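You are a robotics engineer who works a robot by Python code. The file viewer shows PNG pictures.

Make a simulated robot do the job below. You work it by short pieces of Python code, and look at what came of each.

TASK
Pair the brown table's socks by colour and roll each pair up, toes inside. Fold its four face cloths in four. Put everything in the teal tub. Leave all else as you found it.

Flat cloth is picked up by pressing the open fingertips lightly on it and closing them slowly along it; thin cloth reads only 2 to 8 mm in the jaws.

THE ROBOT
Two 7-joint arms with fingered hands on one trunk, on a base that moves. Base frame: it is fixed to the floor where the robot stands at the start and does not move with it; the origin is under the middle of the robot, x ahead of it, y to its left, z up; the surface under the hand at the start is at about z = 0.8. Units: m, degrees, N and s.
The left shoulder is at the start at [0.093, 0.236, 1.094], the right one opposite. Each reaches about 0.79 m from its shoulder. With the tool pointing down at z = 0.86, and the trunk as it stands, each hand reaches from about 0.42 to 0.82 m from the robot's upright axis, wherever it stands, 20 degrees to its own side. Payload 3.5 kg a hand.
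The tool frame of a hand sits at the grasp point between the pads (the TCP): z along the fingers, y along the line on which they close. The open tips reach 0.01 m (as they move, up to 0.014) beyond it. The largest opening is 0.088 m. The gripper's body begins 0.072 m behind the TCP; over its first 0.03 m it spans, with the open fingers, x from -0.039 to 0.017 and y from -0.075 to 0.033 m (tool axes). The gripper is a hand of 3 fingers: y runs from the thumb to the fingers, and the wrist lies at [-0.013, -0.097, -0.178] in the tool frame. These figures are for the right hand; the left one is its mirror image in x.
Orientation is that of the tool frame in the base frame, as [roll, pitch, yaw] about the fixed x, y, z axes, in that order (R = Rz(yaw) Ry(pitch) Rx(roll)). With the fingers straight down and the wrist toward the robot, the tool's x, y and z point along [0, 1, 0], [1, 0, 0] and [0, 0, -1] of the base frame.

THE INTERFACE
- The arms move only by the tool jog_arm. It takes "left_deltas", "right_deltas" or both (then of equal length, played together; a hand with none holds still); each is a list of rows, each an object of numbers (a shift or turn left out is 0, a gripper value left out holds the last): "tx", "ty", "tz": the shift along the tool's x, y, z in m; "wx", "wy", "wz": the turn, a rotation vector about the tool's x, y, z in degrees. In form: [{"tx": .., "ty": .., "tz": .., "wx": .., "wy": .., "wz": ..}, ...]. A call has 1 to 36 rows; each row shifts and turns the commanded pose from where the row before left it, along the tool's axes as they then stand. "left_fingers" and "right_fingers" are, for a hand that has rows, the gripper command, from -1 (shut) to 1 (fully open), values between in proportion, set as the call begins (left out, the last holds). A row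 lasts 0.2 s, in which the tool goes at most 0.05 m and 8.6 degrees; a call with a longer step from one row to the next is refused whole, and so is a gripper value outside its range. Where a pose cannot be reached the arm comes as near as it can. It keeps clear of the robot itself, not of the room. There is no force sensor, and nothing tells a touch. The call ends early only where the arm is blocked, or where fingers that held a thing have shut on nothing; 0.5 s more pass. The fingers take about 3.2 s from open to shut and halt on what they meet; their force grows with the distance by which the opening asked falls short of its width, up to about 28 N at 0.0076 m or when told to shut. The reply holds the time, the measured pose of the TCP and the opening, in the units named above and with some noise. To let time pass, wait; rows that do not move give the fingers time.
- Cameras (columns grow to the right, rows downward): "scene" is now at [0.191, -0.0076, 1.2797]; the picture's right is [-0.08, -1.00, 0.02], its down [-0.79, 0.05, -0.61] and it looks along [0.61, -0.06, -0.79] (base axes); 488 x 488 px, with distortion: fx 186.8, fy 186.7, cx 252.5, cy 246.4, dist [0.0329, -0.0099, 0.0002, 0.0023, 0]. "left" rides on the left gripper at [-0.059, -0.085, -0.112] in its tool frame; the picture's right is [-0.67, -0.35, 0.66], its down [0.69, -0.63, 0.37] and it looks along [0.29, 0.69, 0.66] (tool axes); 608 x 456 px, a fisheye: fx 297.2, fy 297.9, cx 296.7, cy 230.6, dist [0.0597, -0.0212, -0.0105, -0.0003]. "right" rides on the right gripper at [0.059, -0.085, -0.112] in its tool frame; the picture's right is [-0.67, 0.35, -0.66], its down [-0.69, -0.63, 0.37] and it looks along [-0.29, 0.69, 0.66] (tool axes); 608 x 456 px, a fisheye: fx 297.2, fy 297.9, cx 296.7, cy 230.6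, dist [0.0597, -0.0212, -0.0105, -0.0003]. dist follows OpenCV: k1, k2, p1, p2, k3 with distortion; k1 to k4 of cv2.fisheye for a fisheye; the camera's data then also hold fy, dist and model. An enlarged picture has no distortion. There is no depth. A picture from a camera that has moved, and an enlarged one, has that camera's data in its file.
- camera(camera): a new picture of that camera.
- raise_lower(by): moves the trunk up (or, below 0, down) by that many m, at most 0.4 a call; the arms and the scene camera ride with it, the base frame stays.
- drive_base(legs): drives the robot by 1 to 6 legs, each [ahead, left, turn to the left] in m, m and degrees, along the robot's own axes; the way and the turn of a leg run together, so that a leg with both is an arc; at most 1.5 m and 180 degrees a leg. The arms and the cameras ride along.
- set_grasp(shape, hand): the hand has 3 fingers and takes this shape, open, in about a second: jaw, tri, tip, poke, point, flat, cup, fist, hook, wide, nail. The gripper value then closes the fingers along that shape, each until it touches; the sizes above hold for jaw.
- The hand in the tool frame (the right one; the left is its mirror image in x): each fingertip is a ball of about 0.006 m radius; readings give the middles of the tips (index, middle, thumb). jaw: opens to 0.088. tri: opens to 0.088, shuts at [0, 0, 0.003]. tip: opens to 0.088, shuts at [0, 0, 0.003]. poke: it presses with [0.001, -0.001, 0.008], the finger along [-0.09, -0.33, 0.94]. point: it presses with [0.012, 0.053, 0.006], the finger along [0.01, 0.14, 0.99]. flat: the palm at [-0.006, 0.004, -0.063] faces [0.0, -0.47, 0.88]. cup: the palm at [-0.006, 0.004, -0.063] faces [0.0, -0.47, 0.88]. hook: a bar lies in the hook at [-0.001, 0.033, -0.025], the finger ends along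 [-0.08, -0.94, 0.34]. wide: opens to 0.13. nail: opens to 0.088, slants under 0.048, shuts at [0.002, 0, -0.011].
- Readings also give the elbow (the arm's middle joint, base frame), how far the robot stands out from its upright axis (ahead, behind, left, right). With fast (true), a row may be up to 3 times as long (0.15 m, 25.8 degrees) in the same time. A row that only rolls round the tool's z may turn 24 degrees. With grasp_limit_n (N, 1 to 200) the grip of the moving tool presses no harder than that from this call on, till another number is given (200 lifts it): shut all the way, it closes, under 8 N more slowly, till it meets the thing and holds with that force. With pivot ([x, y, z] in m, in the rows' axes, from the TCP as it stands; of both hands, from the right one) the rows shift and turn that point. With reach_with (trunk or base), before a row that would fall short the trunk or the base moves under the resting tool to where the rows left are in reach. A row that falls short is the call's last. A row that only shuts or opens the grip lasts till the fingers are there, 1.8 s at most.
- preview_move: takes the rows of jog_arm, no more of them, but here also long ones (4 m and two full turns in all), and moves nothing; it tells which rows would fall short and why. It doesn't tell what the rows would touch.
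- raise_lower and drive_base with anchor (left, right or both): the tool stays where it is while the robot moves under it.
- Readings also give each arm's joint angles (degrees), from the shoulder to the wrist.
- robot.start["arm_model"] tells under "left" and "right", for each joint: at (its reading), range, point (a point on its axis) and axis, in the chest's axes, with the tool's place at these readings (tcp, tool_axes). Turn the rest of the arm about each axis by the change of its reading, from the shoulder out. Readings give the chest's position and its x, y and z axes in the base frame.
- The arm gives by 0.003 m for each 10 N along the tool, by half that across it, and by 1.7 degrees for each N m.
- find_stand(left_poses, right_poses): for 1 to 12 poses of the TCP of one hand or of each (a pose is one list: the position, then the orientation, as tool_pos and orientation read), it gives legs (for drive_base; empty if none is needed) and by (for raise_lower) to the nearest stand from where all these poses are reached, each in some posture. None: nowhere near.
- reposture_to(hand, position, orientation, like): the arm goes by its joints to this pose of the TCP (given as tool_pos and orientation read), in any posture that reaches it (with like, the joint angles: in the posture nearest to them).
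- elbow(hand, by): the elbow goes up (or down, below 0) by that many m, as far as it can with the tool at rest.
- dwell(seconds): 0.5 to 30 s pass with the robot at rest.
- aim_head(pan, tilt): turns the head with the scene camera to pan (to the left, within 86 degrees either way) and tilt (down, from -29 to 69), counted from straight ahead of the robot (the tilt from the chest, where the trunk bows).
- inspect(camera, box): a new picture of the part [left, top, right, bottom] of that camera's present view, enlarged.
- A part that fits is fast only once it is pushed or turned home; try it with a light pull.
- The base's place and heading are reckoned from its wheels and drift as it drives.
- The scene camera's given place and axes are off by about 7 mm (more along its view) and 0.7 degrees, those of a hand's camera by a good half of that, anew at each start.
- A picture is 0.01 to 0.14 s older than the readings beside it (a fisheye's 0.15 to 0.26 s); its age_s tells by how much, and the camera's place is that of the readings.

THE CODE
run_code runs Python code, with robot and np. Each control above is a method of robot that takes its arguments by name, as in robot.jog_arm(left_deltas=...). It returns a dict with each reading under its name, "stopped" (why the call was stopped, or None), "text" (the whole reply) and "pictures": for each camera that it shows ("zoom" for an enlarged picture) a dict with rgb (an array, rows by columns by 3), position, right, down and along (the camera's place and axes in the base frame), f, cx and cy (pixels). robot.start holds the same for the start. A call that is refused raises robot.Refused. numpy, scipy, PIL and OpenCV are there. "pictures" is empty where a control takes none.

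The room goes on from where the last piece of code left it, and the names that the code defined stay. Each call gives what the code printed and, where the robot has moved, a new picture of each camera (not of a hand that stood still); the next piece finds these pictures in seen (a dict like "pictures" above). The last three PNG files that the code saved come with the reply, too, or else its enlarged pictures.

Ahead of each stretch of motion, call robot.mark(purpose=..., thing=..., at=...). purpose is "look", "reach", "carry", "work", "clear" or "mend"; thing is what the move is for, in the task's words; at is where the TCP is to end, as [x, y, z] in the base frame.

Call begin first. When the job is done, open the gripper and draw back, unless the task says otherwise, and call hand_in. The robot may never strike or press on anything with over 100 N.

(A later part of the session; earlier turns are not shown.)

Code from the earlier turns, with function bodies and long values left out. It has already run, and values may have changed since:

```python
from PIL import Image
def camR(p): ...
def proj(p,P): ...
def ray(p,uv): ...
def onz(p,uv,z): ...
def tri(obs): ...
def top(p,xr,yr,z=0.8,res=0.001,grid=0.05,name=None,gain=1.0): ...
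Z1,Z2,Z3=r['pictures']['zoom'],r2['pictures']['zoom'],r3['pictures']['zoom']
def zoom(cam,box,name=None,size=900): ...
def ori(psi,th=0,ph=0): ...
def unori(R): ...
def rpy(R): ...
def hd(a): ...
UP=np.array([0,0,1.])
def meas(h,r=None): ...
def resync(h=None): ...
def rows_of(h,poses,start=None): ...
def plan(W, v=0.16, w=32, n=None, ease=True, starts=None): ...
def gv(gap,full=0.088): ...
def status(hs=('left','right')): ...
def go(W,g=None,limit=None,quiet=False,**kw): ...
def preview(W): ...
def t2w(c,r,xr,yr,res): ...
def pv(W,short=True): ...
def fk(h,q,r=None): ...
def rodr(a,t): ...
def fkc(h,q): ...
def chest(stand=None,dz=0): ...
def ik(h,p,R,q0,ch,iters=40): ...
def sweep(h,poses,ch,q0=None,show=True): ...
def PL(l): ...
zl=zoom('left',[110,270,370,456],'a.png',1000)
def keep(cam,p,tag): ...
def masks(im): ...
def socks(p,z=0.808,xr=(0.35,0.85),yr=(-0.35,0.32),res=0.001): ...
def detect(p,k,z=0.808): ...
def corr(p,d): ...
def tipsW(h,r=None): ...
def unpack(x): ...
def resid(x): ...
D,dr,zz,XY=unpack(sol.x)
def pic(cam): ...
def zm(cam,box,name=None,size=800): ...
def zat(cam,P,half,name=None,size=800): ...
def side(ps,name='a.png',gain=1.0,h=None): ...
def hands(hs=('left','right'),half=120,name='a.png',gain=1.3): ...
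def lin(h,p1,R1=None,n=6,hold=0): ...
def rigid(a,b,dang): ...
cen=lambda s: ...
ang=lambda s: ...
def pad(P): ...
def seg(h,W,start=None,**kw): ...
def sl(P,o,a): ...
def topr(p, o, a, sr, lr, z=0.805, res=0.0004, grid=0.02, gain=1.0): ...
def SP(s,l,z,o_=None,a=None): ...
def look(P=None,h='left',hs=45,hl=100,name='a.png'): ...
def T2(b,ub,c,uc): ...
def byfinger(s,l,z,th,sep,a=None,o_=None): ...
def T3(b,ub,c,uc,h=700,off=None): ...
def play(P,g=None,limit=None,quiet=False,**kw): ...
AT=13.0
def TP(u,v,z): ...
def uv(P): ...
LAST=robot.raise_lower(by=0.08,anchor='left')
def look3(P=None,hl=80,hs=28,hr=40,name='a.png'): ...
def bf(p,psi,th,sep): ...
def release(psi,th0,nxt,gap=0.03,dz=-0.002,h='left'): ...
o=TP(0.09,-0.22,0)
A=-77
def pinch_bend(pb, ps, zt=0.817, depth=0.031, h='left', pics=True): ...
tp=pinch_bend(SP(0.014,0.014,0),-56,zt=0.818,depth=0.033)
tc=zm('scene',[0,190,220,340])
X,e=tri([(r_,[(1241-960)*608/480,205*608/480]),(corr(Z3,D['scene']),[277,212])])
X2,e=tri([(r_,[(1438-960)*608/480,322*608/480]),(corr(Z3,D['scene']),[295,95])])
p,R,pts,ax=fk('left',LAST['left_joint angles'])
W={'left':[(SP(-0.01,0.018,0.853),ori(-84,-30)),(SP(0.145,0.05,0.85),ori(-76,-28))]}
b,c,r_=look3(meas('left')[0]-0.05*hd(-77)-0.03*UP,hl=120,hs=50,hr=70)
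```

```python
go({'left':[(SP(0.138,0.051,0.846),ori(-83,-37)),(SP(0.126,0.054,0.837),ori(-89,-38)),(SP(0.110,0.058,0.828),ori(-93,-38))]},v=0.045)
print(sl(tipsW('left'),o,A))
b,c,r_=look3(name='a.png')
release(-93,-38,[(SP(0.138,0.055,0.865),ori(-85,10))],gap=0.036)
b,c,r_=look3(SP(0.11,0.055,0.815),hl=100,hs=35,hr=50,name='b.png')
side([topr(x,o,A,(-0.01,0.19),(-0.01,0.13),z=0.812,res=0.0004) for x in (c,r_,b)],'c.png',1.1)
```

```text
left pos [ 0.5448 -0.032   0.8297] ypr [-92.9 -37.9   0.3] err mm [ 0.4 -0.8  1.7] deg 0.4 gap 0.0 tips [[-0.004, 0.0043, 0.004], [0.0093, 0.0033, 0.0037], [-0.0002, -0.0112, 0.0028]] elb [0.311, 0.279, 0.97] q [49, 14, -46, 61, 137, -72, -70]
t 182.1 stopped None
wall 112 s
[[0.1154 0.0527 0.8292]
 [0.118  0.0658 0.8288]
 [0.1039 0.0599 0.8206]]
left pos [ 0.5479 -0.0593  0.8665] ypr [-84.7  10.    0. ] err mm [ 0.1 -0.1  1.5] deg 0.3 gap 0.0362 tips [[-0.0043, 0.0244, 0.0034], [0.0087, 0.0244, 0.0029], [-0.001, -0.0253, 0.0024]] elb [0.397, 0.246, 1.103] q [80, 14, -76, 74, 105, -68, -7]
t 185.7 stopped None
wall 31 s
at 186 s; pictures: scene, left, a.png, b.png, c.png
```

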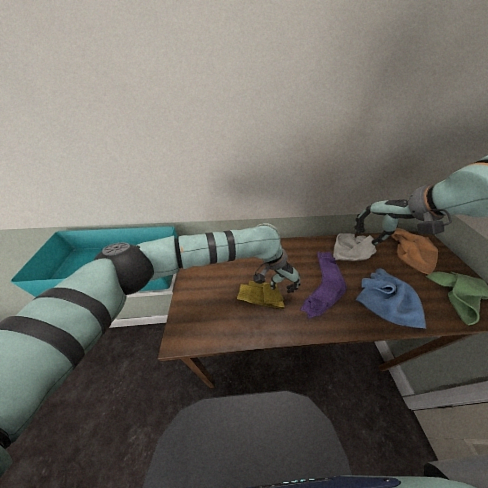

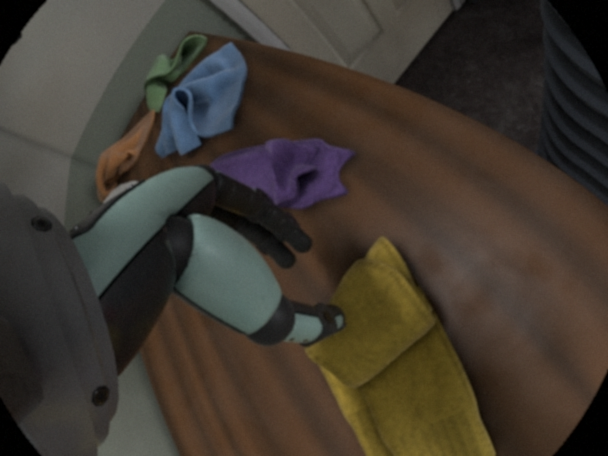

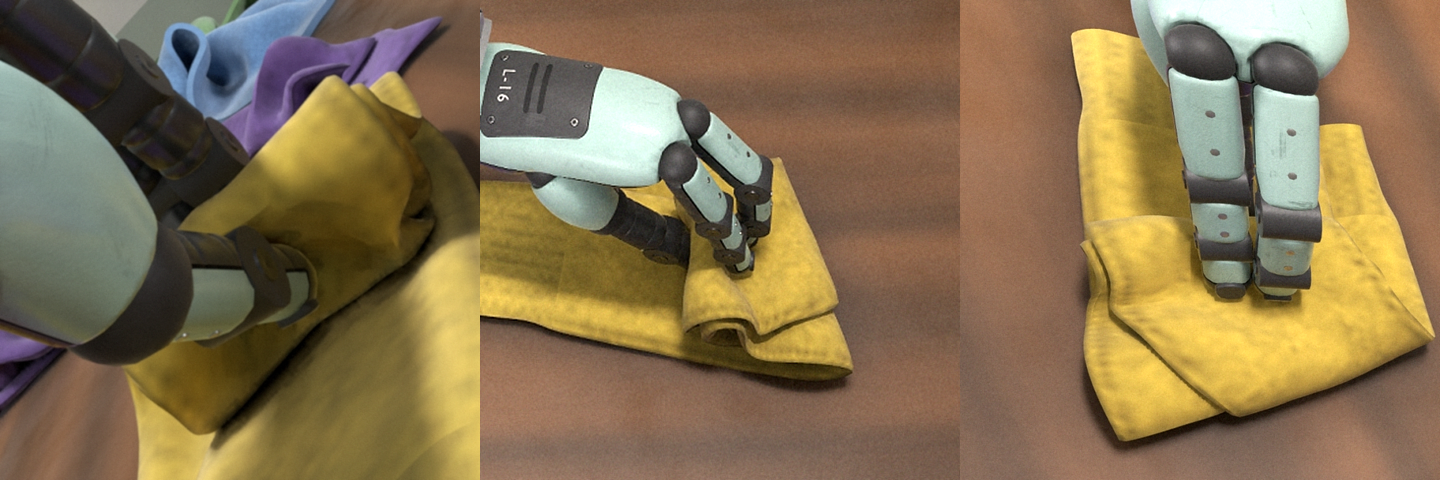

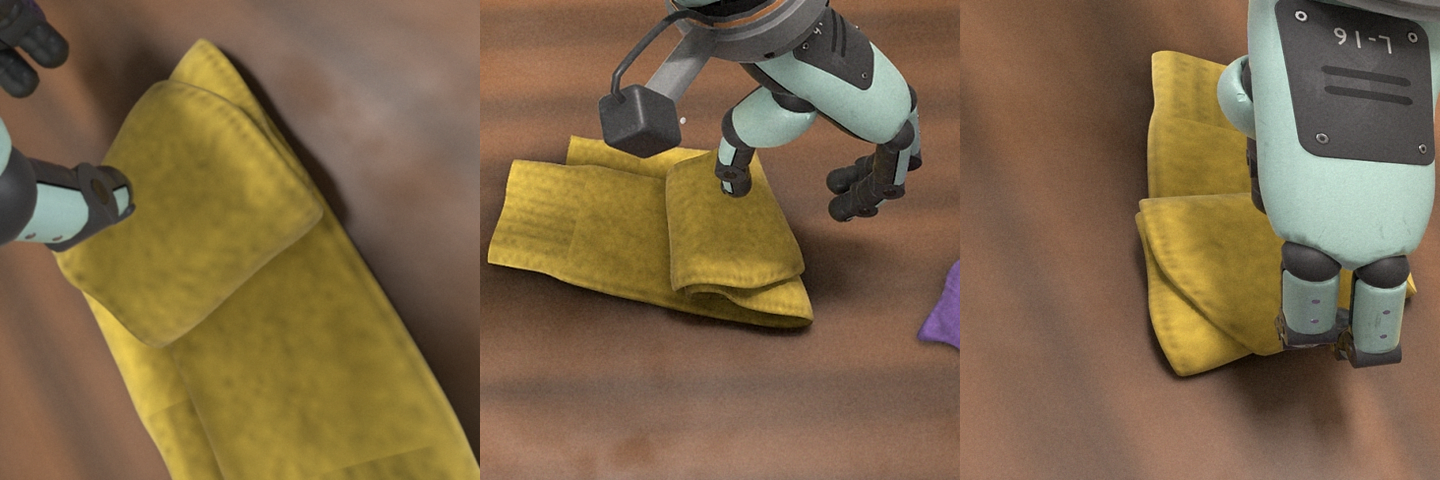

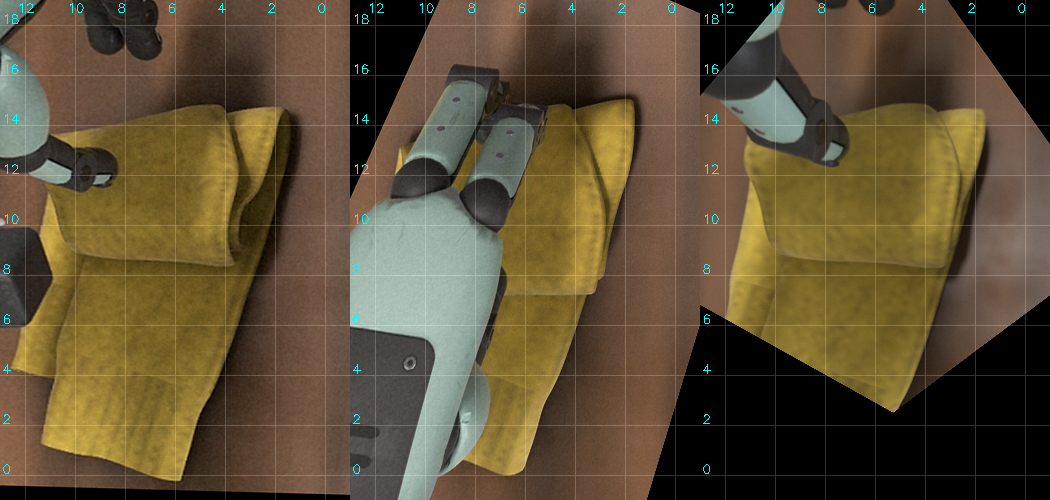

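```python
robot.mark(purpose='work',thing='yellow socks',at=SP(0.043,0.079,0.83).tolist())
tp=pinch_bend(SP(0.144,0.065,0),-75,zt=0.819,depth=0.035); print(sl(tp,o,A))
W={'left':[(SP(0.115,0.067,0.842),ori(-77,8)),(SP(0.088,0.071,0.861),ori(-81,-18)),(SP(0.073,0.074,0.852),ori(-85,-36))]}
go(W,v=0.07,w=38)
b,c,r_=look3(name='a.png')
```

```text
left pos [ 0.5544 -0.0435  0.8173] ypr [-74.7  27.1   0.4] err mm [ 0.7 -0.2  1.6] deg 0.4 gap 0.0003 tips [[-0.0072, 0.0018, 0.0025], [0.0086, 0.0016, 0.0037], [0.0014, -0.0188, 0.003]] elb [0.399, 0.188, 1.105] q [84, 3, -85, 58, 105, -76, 5]
t 189.0 stopped None
wall 19 s
[[0.1249 0.0578 0.8142]
 [0.1236 0.0736 0.8133]
 [0.106  0.0656 0.8232]]
left pos [0.5521 0.0086 0.8533] ypr [-84.8 -36.    0. ] err mm [0.4 0.2 1.3] deg 0.2 gap 0.0 tips [[-0.008, -0.0005, 0.0028], [0.0089, 0.0027, 0.0039], [0.0009, -0.0149, 0.0027]] elb [0.295, 0.329, 0.976] q [47, 24, -47, 74, 133, -62, -64]
t 191.5 stopped None
wall 34 s
at 192 s; pictures: scene, left, a.png
```

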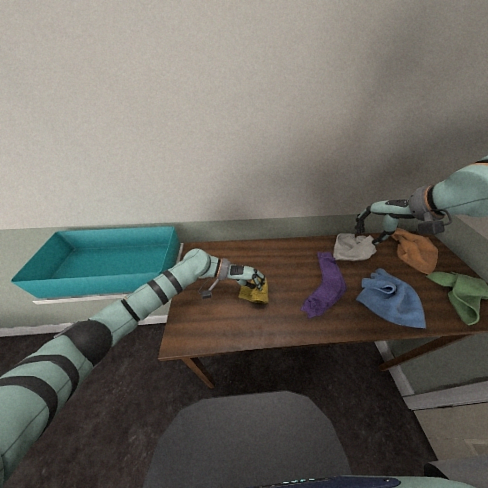

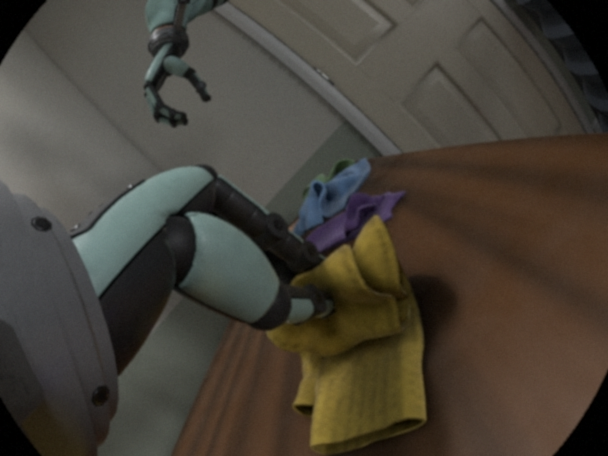

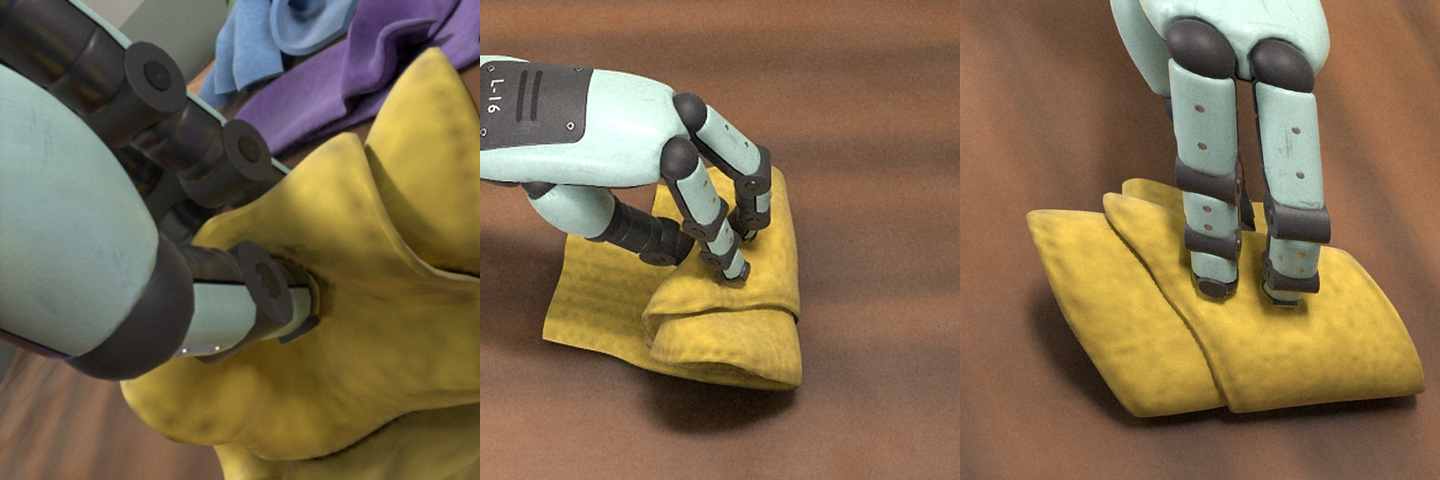

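```python
go({'left':[(SP(0.06,0.076,0.84),ori(-87,-38)),(SP(0.043,0.079,0.83),ori(-88,-38))]},v=0.045)
release(-88,-38,[(SP(0.05,0.075,0.875),ori(-85,0))],gap=0.04)
b,c,r_=look3(SP(0.05,0.075,0.815),hl=90,hs=25,hr=40,name='b.png')
side([topr(x,o,A,(-0.03,0.12),(0.01,0.15),z=0.812,res=0.0004) for x in (c,r_,b)],'c.png',1.1)
```

```text
left pos [0.5498 0.0386 0.8313] ypr [-88.  -37.9   0.3] err mm [-0.  -0.2  1.3] deg 0.3 gap 0.0 tips [[-0.008, -0.0005, 0.0028], [0.0089, 0.0027, 0.0039], [0.0009, -0.0149, 0.0027]] elb [0.29, 0.328, 0.97] q [46, 23, -44, 67, 140, -72, -70]
t 194.9 stopped None
wall 38 s
left pos [0.5478 0.0306 0.8761] ypr [-84.8   0.3   0. ] err mm [ 0.3 -0.4  1.1] deg 0.4 gap 0.0405 tips [[-0.0051, 0.026, 0.003], [0.0092, 0.0261, 0.003], [0.0001, -0.0269, 0.0031]] elb [0.361, 0.344, 1.083] q [70, 31, -68, 86, 110, -65, -20]
t 197.5 stopped None
wall 28 s
at 198 s; pictures: scene, left, b.png, c.png
```

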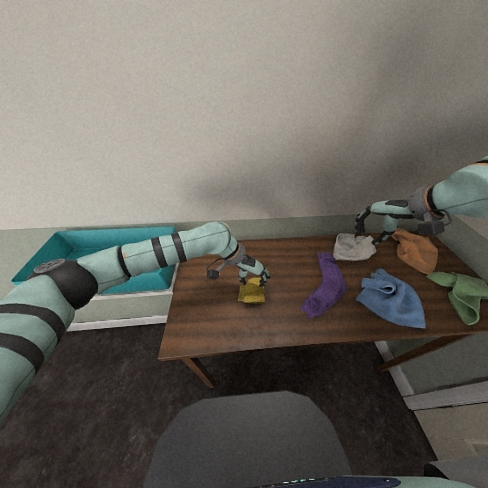

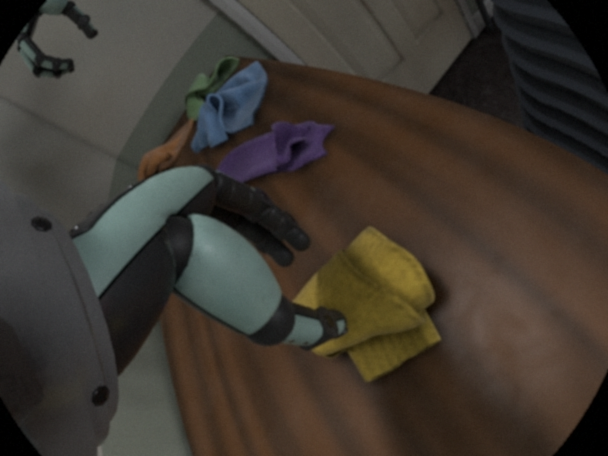

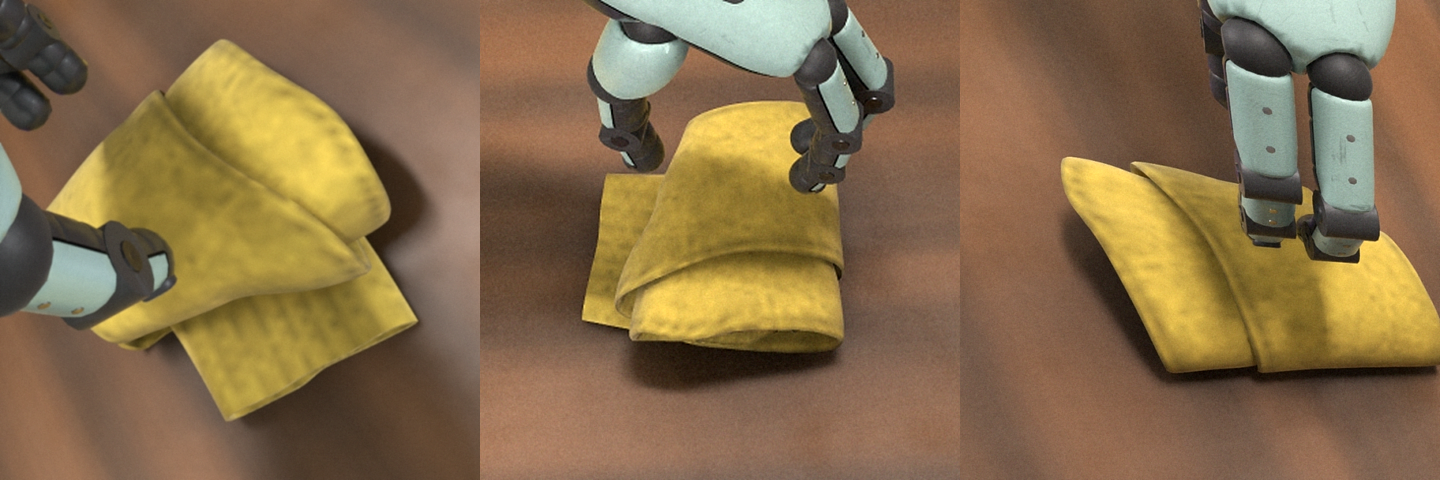

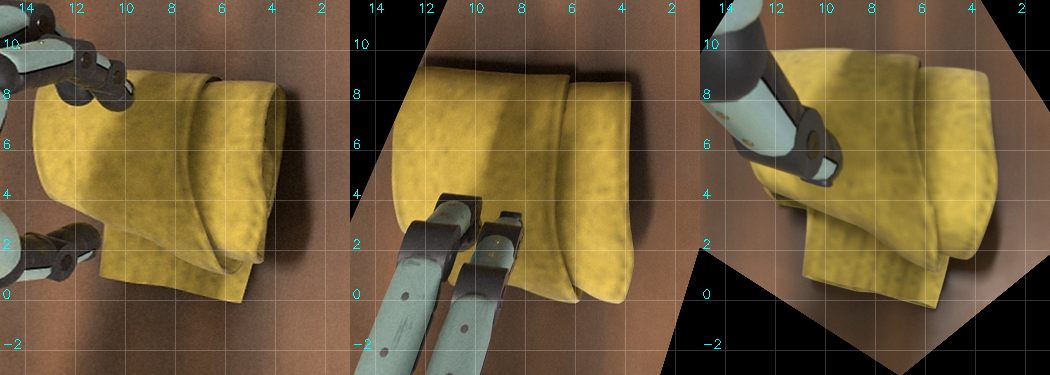

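```python
zl_=corr(zl,D['left']); k=608/1000
for nm,ua,ub in (('rim far left',[122,680],[255,340]),('floor far left',[305,632],[333,415]),('rim near right',[700,472],[713,520])):
    X,e=tri([(zl_,[ua[0]*k,ua[1]*k]),(tc,[ub[0]/2,ub[1]/2])]); print(nm,X.round(3),uv(X),np.round(e,4))
print('rim',uv(onz(tc,np.array([[55,557],[255,340],[765,318]])/2,0.904)))
for zz_ in (0.795,0.805,0.815): print(zz_,uv(onz(tc,np.array([[333,415],[752,395],[165,630],[150,648]])/2,zz_)).tolist())
W={'left':[(SP(0.085,0.085,0.82),ori(-80,25)),(SP(0.08,0.085,0.97),ori(-65,20)),(TP(0.26,0.02,1.0),ori(0,15)),(TP(0.275,0.085,0.97),ori(16,14)),(TP(0.28,0.085,0.89),ori(16,14)),(TP(0.33,0.085,0.82),ori(16,14))]}
print(pv(W)); _=sweep('left',W['left'],chest())
```

```text
rim far left [0.649 0.777 0.894] [[0.431 0.434]] [0.0019 0.0019]
floor far left [0.672 0.816 0.77 ] [[0.463 0.467]] [0.0017 0.0017]
rim near right [0.526 0.309 0.909] [[0.207 0.005]] [0.0017 0.0017]
rim [[0.212 0.422]
 [0.422 0.422]
 [0.419 0.014]]
0.795 [[0.441, 0.44], [0.438, 0.061], [0.221, 0.444], [0.207, 0.445]]
0.805 [[0.43, 0.428], [0.427, 0.056], [0.215, 0.432], [0.201, 0.433]]
0.815 [[0.42, 0.416], [0.417, 0.051], [0.209, 0.421], [0.194, 0.422]]
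every row is in reach
l [ 0.565 -0.001  0.82 ] [-80.  25.   0.] err 0.000 [77, 9, -74, 62, 100, -82, -3] elb [0.39 0.23 1.08] wr [0.58 0.01 1.02]
l [0.564 0.004 0.97 ] [-65.  20.   0.] err 0.000 [87, 21, -66, 80, 110, -93, 24] elb [0.4  0.27 1.15] wr [0.56 0.04 1.17]
l [0.575 0.335 1.   ] [ 0. 15.  0.] err 0.000 [76, 67, -62, 94, 104, -86, 57] elb [0.27 0.47 1.19] wr [0.53 0.35 1.2 ]
l [0.575 0.402 0.97 ] [16. 14.  0.] err 0.000 [71, 70, -63, 90, 98, -82, 65] elb [0.25 0.48 1.18] wr [0.52 0.4  1.17]
l [0.58  0.403 0.89 ] [16. 14.  0.] err 0.000 [63, 64, -63, 85, 88, -74, 62] elb [0.25 0.47 1.14] wr [0.53 0.4  1.09]
l [0.628 0.414 0.82 ] [16. 14.  0.] err 0.000 [62, 49, -61, 60, 83, -66, 47] elb [0.3  0.43 1.09] wr [0.58 0.41 1.02]
at 198 s; pictures: scene
```

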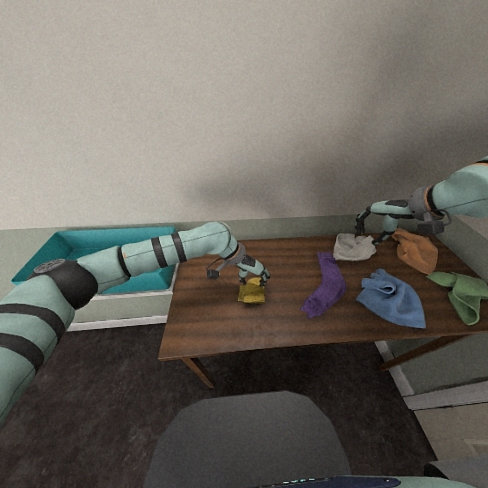

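```python
robot.mark(purpose='reach',thing='yellow sock roll',at=SP(0.075,0.085,0.817).tolist())
p1,R1=bf(SP(0.101,0.085,0.8072),-79,14,0.049)
go({'left':[(p1+[0,0,0.045],R1)]},quiet=True,g={'left':gv(0.036)},v=0.1) if False else None
def pinch_bend(pb,ps,zt=0.817,depth=0.031,h='left',via=(),limit=10):
    f0=np.r_[pb[:2],0.8072]+0.012*hd(ps); sep=depth+0.013; th=np.degrees(np.arcsin((zt-0.8082)/sep))
    p1,R1=bf(f0,ps,th,sep)
    go({h:list(via)+[(p1+[0,0,0.028],R1),(p1,R1)]},v=0.08,quiet=True,g={h:gv(sep-0.013)})
    P=[bf(f0-(sep-0.022)*u*hd(ps)+UP*0.002*u,ps,th+14*u,sep-(sep-0.017)*u) for u in np.arange(1,6)/5]
    play({h:P+[P[-1]]},g={h:-1},limit=limit)
    return tipsW(h)
tp=pinch_bend(SP(0.089,0.085,0),-79,zt=0.819,depth=0.036,limit=12); print(sl(tp,o,A))
robot.mark(purpose='carry',thing='yellow sock roll',at=TP(0.372,0.08,0.83).tolist())
go({'left':[(SP(0.068,0.085,0.86),ori(-77,27)),(SP(0.045,0.095,0.93),ori(-62,25))]},v=0.1)
b,c,r_=look3(meas('left')[0]-0.03*UP,hl=110,hs=40,hr=70)
```

```text
left pos [0.5631 0.0157 0.8186] ypr [-78.5  26.9   0.3] err mm [ 1.1 -0.4  2.9] deg 0.5 gap 0.0057 tips [[-0.0051, 0.0074, 0.004], [0.0096, 0.0048, 0.005], [-0.0005, -0.0195, 0.0038]] elb [0.398, 0.24, 1.104] q [82, 13, -83, 65, 105, -77, -1]
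t 200.7 stopped None
wall 39 s
[[0.0731 0.0815 0.8117]
 [0.0708 0.0963 0.812 ]
 [0.0493 0.0868 0.824 ]]
left pos [0.5657 0.0406 0.9317] ypr [-61.8  25.1   0.1] err mm [-0.2  0.2  1.7] deg 0.2 gap 0.0 tips [[-0.0058, 0.0003, 0.0035], [0.0116, 0.001, 0.0046], [0.0019, -0.0172, 0.0031]] elb [0.402, 0.289, 1.178] q [92, 26, -81, 80, 113, -82, 22]
t 202.6 stopped None
wall 48 s
at 203 s; pictures: scene, left, a.png
```

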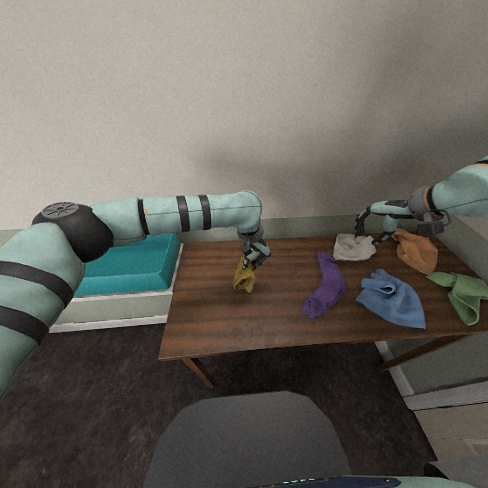

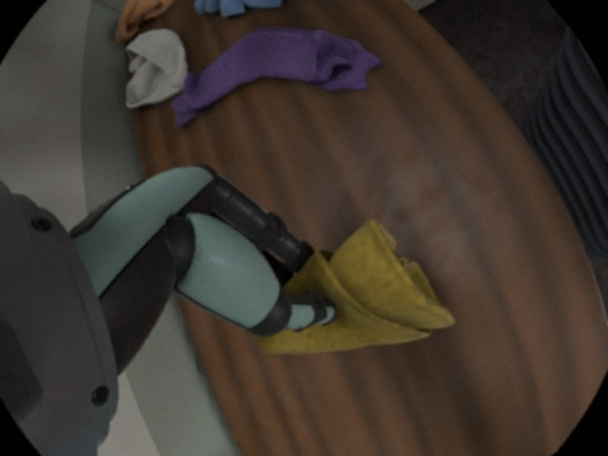

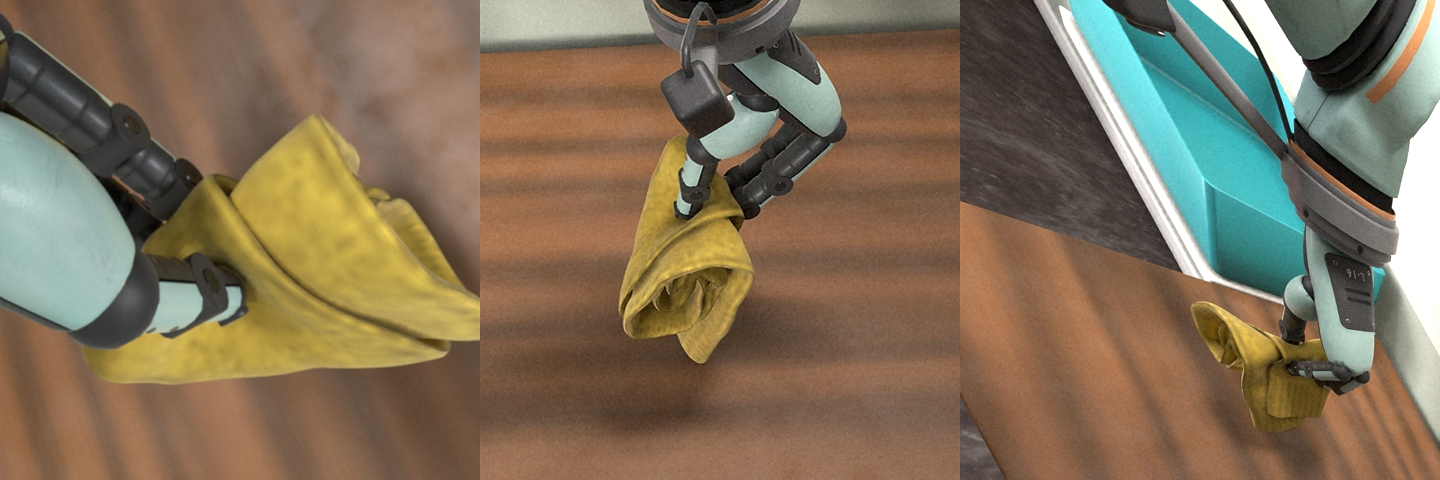

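```python
W={'left':[(TP(0.225,-0.10,0.995),ori(-30,22)),(TP(0.285,0.06,0.995),ori(8,20)),(TP(0.305,0.082,0.95),ori(13,18)),(TP(0.315,0.082,0.875),ori(13,14)),(TP(0.35,0.082,0.85),ori(13,6)),(TP(0.372,0.082,0.833),ori(13,0))]}
t_=pv(W); print(t_)
if 'every row' in t_:
    go(W,v=[0.15,0.15,0.12,0.1,0.06,0.06]); b,c,r_=look3(hl=110,hs=30,hr=40)
```

```text
every row is in reach
left pos [0.6693 0.4222 0.8353] ypr [12.9  0.   0.1] err mm [-0.7  1.6  2.3] deg 0.1 gap 0.0 tips [[-0.0038, -0.0013, 0.0019], [0.0116, 0.001, 0.0046], [0.0037, -0.0179, 0.0031]] elb [0.308, 0.435, 1.132] q [73, 54, -85, 63, 77, -39, 52]
t 208.7 stopped None
wall 121 s
at 209 s; pictures: scene, left, a.png
```

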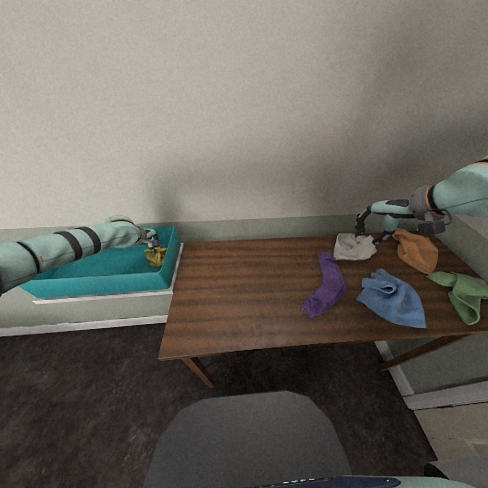

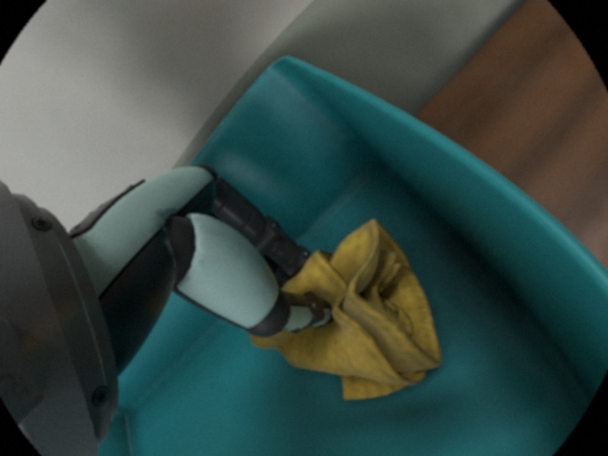

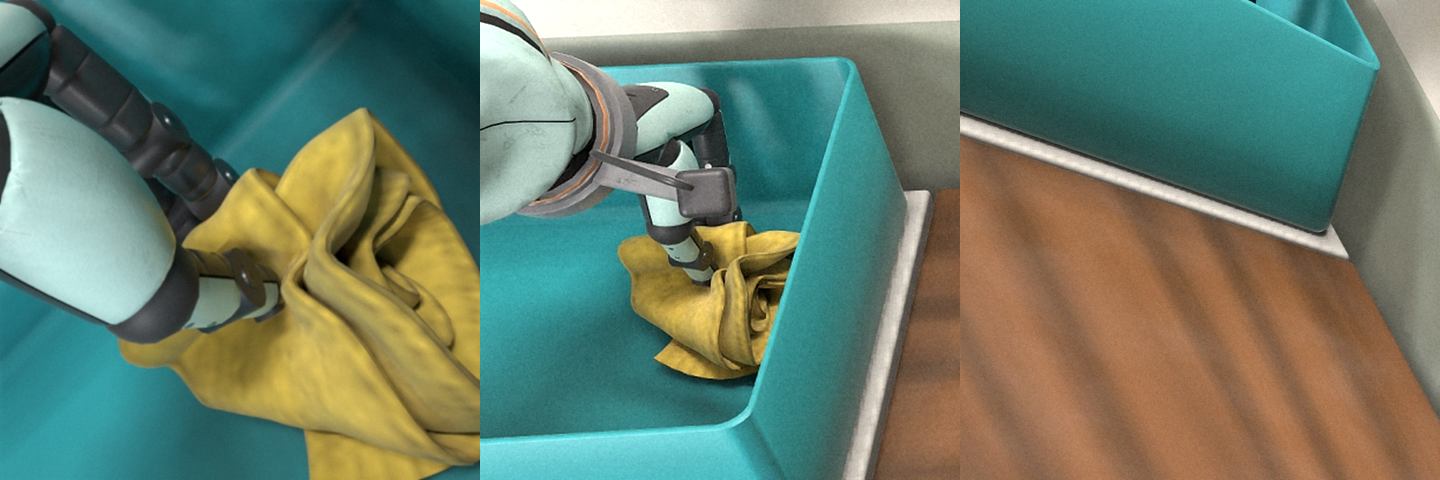

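```python
b=zm('left',[240,200,460,420],'a.png',800); print(uv(onz(b,np.array([[0.5,0.5]])*608,0.82)))
side([topr(b,TP(0,0,0),AT,(0.28,0.43),(0.0,0.15),z=0.825,res=0.0003)],'b.png',1.4)
```

```text
[[0.337 0.078]]
at 212 s; pictures: a.png, b.png
```

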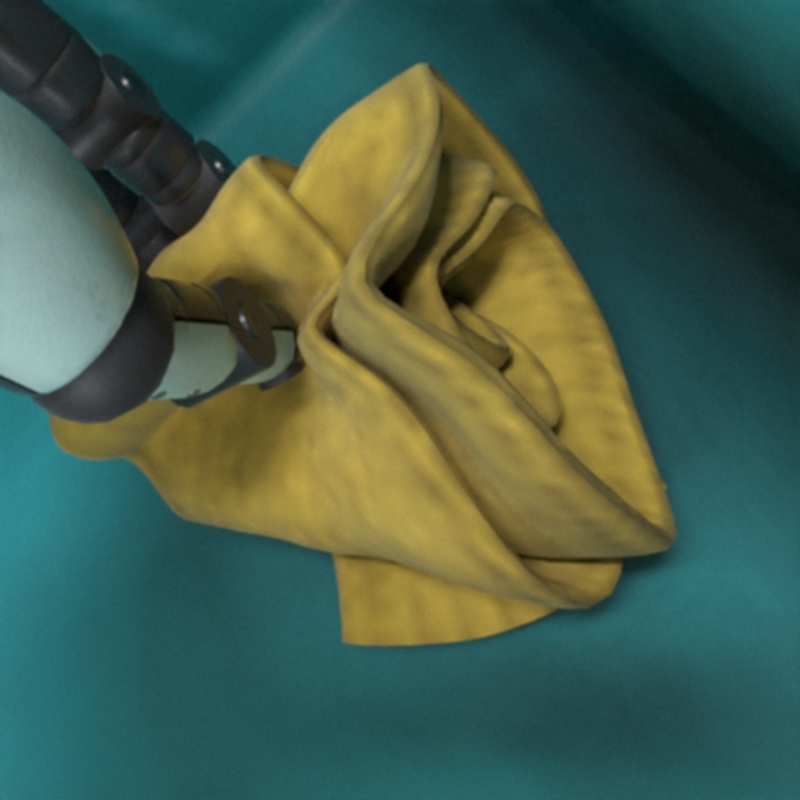

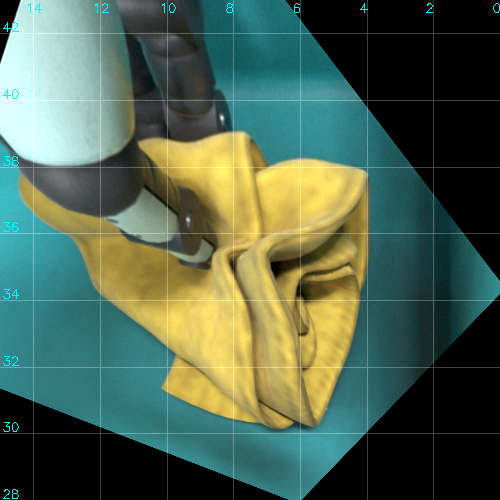

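```python
W={'left':[(TP(0.366,0.088,0.865),ori(13,4,-8)),(TP(0.368,0.106,0.848),ori(13,4,-16)),(TP(0.372,0.118,0.833),ori(13,2,-16))]}
t_=pv(W); print(t_)
robot.mark(purpose='mend',thing='yellow sock roll',at=W['left'][-1][0].tolist())
if 'every row' in t_:
    go(W,v=0.05); b=zm('left',[240,200,460,420]); c=zat('scene',meas('left')[0],25); side([b,c],'a.png',1.3)
```

```text
every row is in reach
left pos [0.6608 0.4569 0.8352] ypr [ 13.2   2.  -16.1] err mm [-1.1  1.2  2.2] deg 0.2 gap 0.0 tips [[-0.0038, -0.0013, 0.0019], [0.0116, 0.001, 0.0046], [0.0037, -0.0179, 0.0031]] elb [0.29, 0.441, 1.103] q [64, 54, -69, 49, 112, -40, 14]
t 213.9 stopped None
wall 57 s
at 214 s; pictures: scene, left, a.png
```

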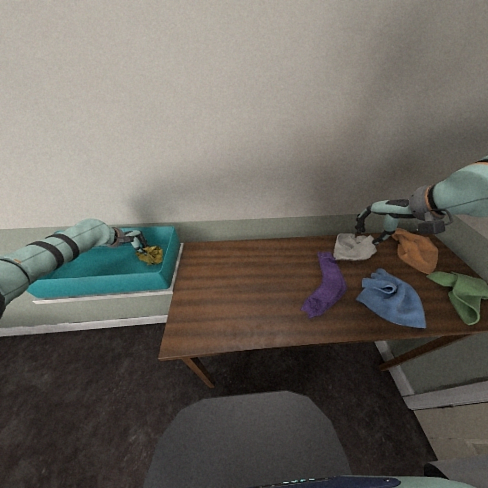

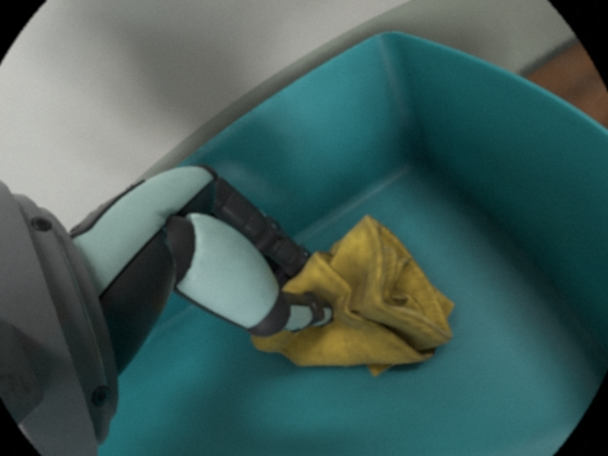

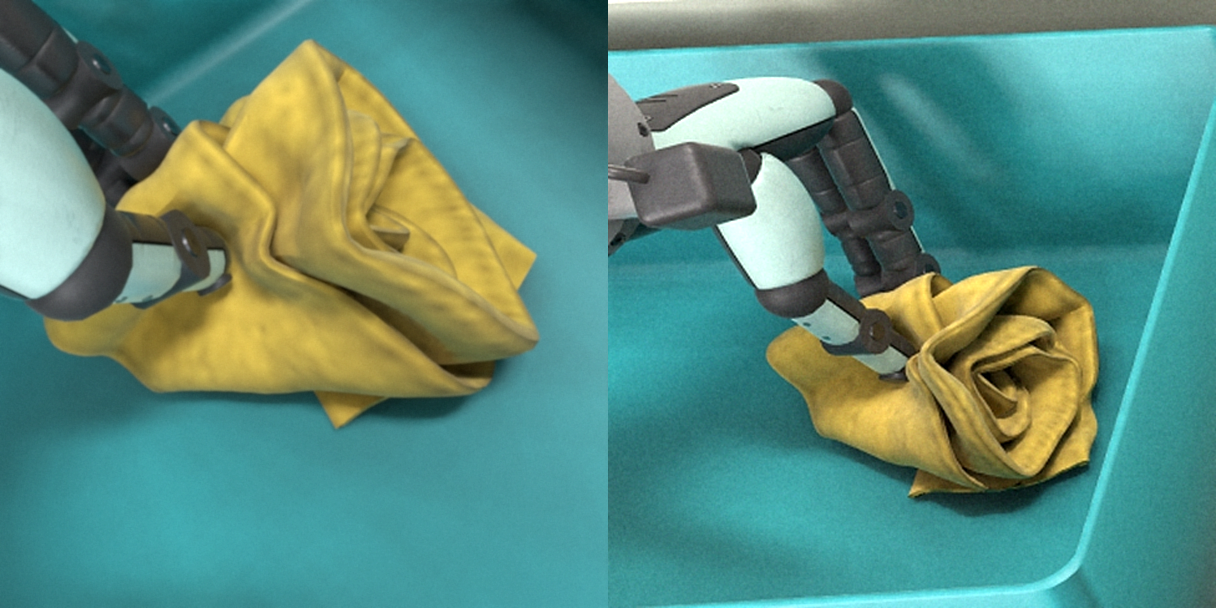

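```python
robot.mark(purpose='clear',thing='yellow sock roll',at=TP(0.33,0.10,0.95).tolist())
P=lin('left',TP(0.364,0.118,0.842),ori(13,4,-14),n=4)
P+=seg('left',[(TP(0.358,0.118,0.885),ori(13,2,-8)),(TP(0.335,0.09,0.95),ori(5,0,0))],start=P[-1],v=0.1)
play({'left':P},g={'left':gv(0.034)})
b=zat('left',TP(0.34,0.11,0.83),70); c=zat('scene',TP(0.34,0.11,0.83),22); side([b,c],'a.png',1.3)
```

```text
left pos [0.6306 0.4213 0.952 ] ypr [ 5.3 -0.3  0.1] err mm [-1.6  1.2  2. ] deg 0.4 gap 0.0346 tips [[-0.0049, 0.0238, 0.0038], [0.009, 0.0234, 0.0032], [0.0001, -0.0232, 0.0025]] elb [0.255, 0.477, 1.202] q [80, 71, -82, 84, 88, -48, 46]
t 216.8 stopped None
wall 33 s
at 217 s; pictures: scene, left, a.png
```

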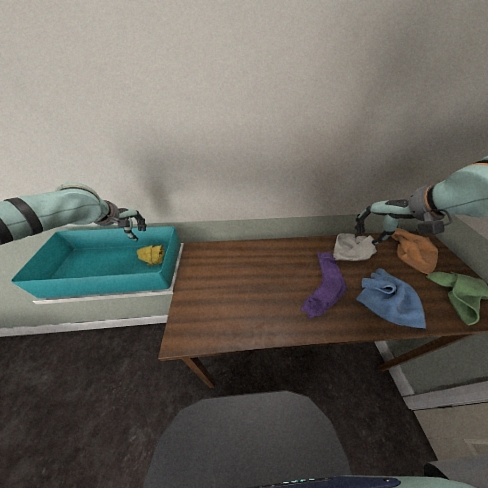

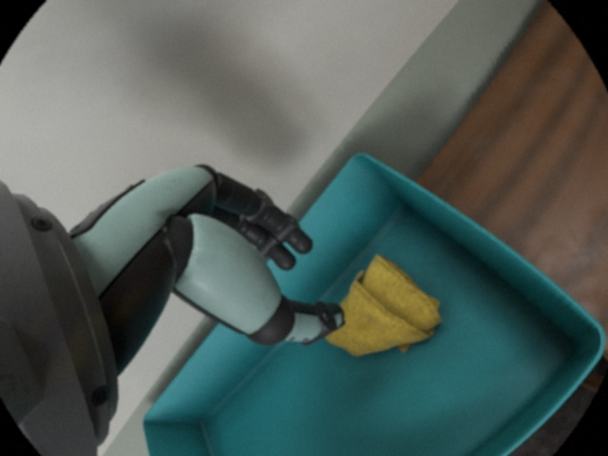

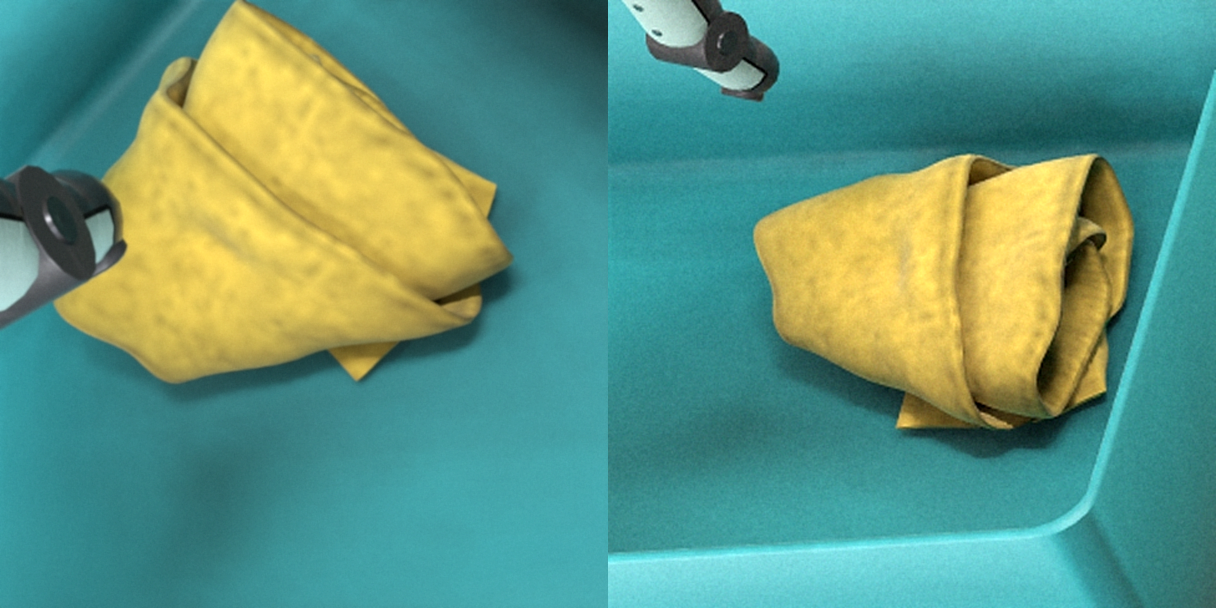

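```python
o=np.array([0.5095,-0.1455,0]); A=-44   # notch of the lower purple sock
c=zat('scene',SP(0.04,0,0.81),22); r_=zat('right',SP(0.04,0,0.81),55); side([c,r_],'a.png',1.5,h=608)
side([topr(x,o,A,(-0.03,0.14),(-0.06,0.06),z=0.808,res=0.0003,gain=1.4) for x in (c,r_)],'b.png')
```

```text
at 217 s; pictures: a.png, b.png
```

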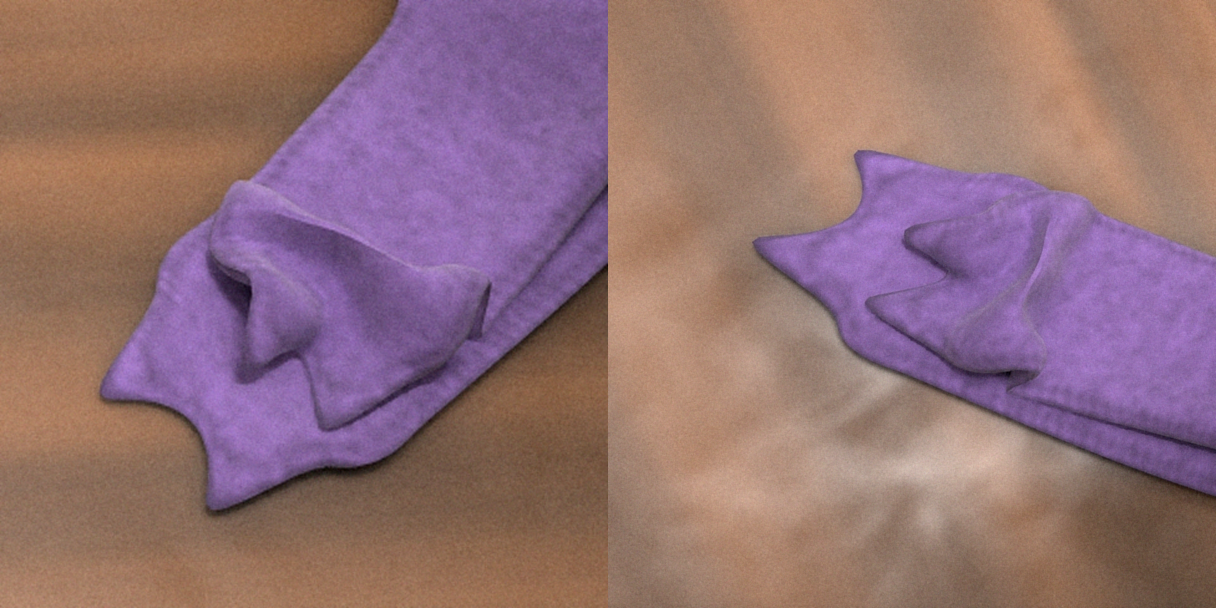

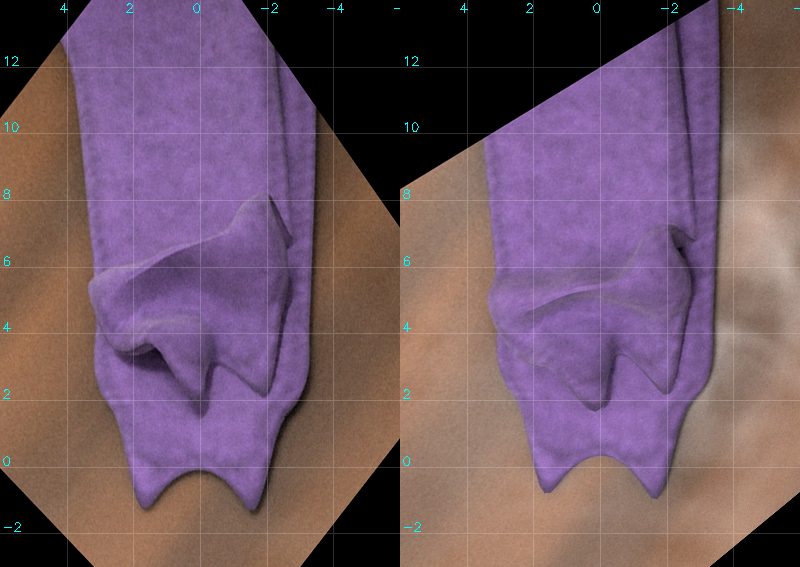

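```python
robot.mark(purpose='reach',thing='toes of the purple socks',at=SP(0.06,-0.002,0.809).tolist())
W={'left':[(TP(0.27,-0.03,0.965),ori(-15)),(SP(0.02,0.03,0.895),ori(-40,-1)),(SP(0.06,-0.002,0.85),ori(A,-2))]}
t_=pv(W); print(t_)
go(W,v=0.18,g={'left':gv(0.028)})
b=zat('left',SP(0.05,0,0.81),80)
side([b,topr(b,o,A,(-0.03,0.14),(-0.06,0.06),z=0.808,res=0.0003,gain=1.2)],'a.png',1.2)
```

```text
every row is in reach
left pos [ 0.5521 -0.1888  0.8508] ypr [-43.8  -1.9   0.2] err mm [ 0.8 -0.2  0.8] deg 0.3 gap 0.0273 tips [[-0.0046, 0.0196, 0.0029], [0.0093, 0.0204, 0.0039], [0.0004, -0.0192, 0.0023]] elb [0.394, 0.155, 1.104] q [86, -3, -87, 68, 63, -53, 62]
t 221.1 stopped None
wall 5 s
at 221 s; pictures: scene, left, a.png
```

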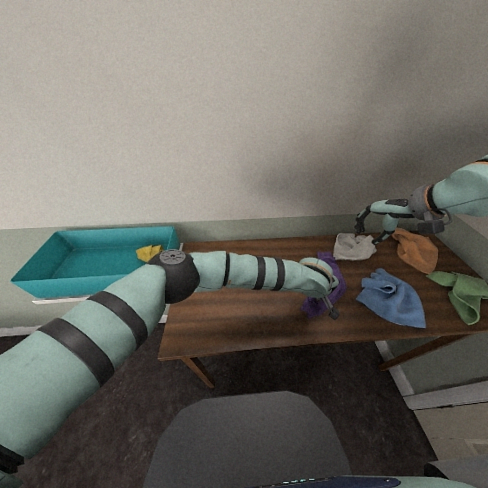

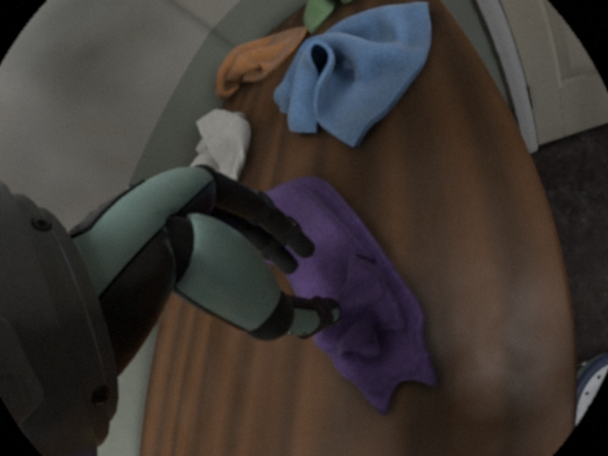

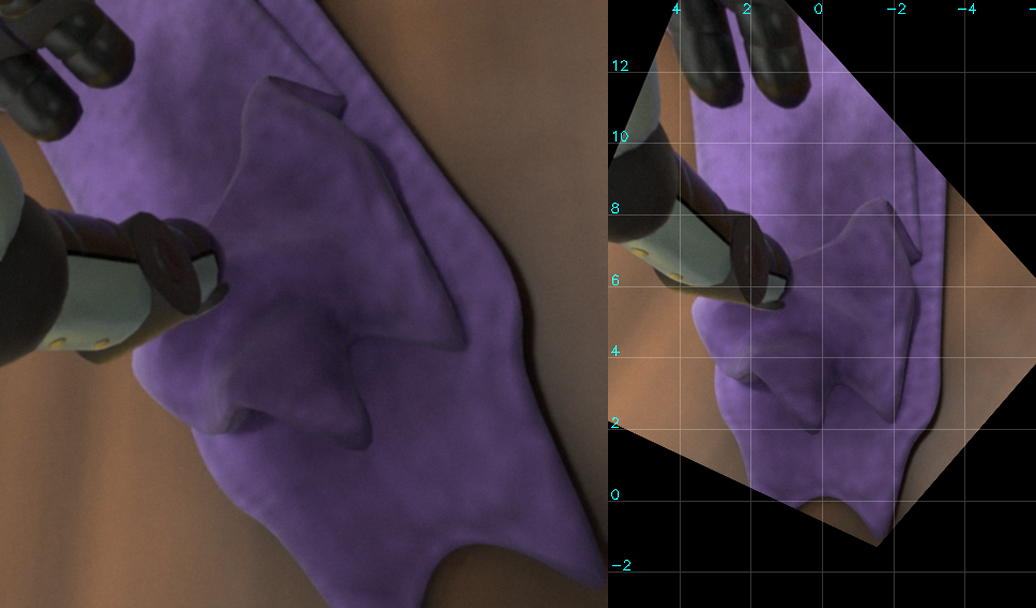

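```python
go({'left':[(SP(0.06,-0.002,0.8095),ori(A,-1.5))]},v=0.06); print(sl(tipsW('left'),o,A))
play({'left':lin('left',SP(0.064,-0.002,0.8095),ori(A,-4),n=5,hold=1)},g={'left':-1},limit=12); print(sl(tipsW('left'),o,A))
robot.mark(purpose='work',thing='purple socks',at=TP(0.135,-0.29,0.852).tolist())
go({'left':[(SP(0.062,0.003,0.86),ori(A,-6))]},v=0.08)
b,c,r_=look3(hl=90,hs=28,hr=55)
```

```text
left pos [ 0.5525 -0.1889  0.8129] ypr [-43.7  -1.7   0.1] err mm [ 1.2 -0.3  3.4] deg 0.4 gap 0.0278 tips [[-0.0046, 0.0196, 0.0029], [0.0093, 0.0204, 0.0039], [-0.0002, -0.0191, 0.0017]] elb [0.384, 0.143, 1.085] q [82, -6, -90, 62, 61, -48, 60]
t 222.6 stopped None
wall 9 s
[[ 0.0808 -0.0058  0.8106]
 [ 0.0815  0.0081  0.8096]
 [ 0.042  -0.0016  0.8106]]
left pos [ 0.5555 -0.1923  0.8138] ypr [-43.9  -3.9   0.2] err mm [ 1.4 -0.9  4.3] deg 0.2 gap 0.0 tips [[-0.006, 0.0021, 0.0029], [0.0102, 0.0032, 0.0038], [0.0011, -0.0121, 0.0049]] elb [0.383, 0.145, 1.082] q [82, -6, -90, 62, 57, -46, 61]
t 224.3 stopped None
wall 30 s
[[ 6.790e-02 -7.700e-03  8.110e-01]
 [ 6.900e-02  8.500e-03  8.103e-01]
 [ 5.390e-02 -6.000e-04  8.081e-01]]
left pos [ 0.5573 -0.1861  0.8612] ypr [-43.8  -5.8   0.1] err mm [1.1 0.3 1.2] deg 0.3 gap 0.0 tips [[-0.0061, 0.0008, 0.0025], [0.0089, 0.0032, 0.0043], [0.0004, -0.0101, 0.0033]] elb [0.395, 0.168, 1.103] q [85, 0, -86, 72, 57, -52, 65]
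t 225.7 stopped None
wall 21 s
at 226 s; pictures: scene, left, a.png
```

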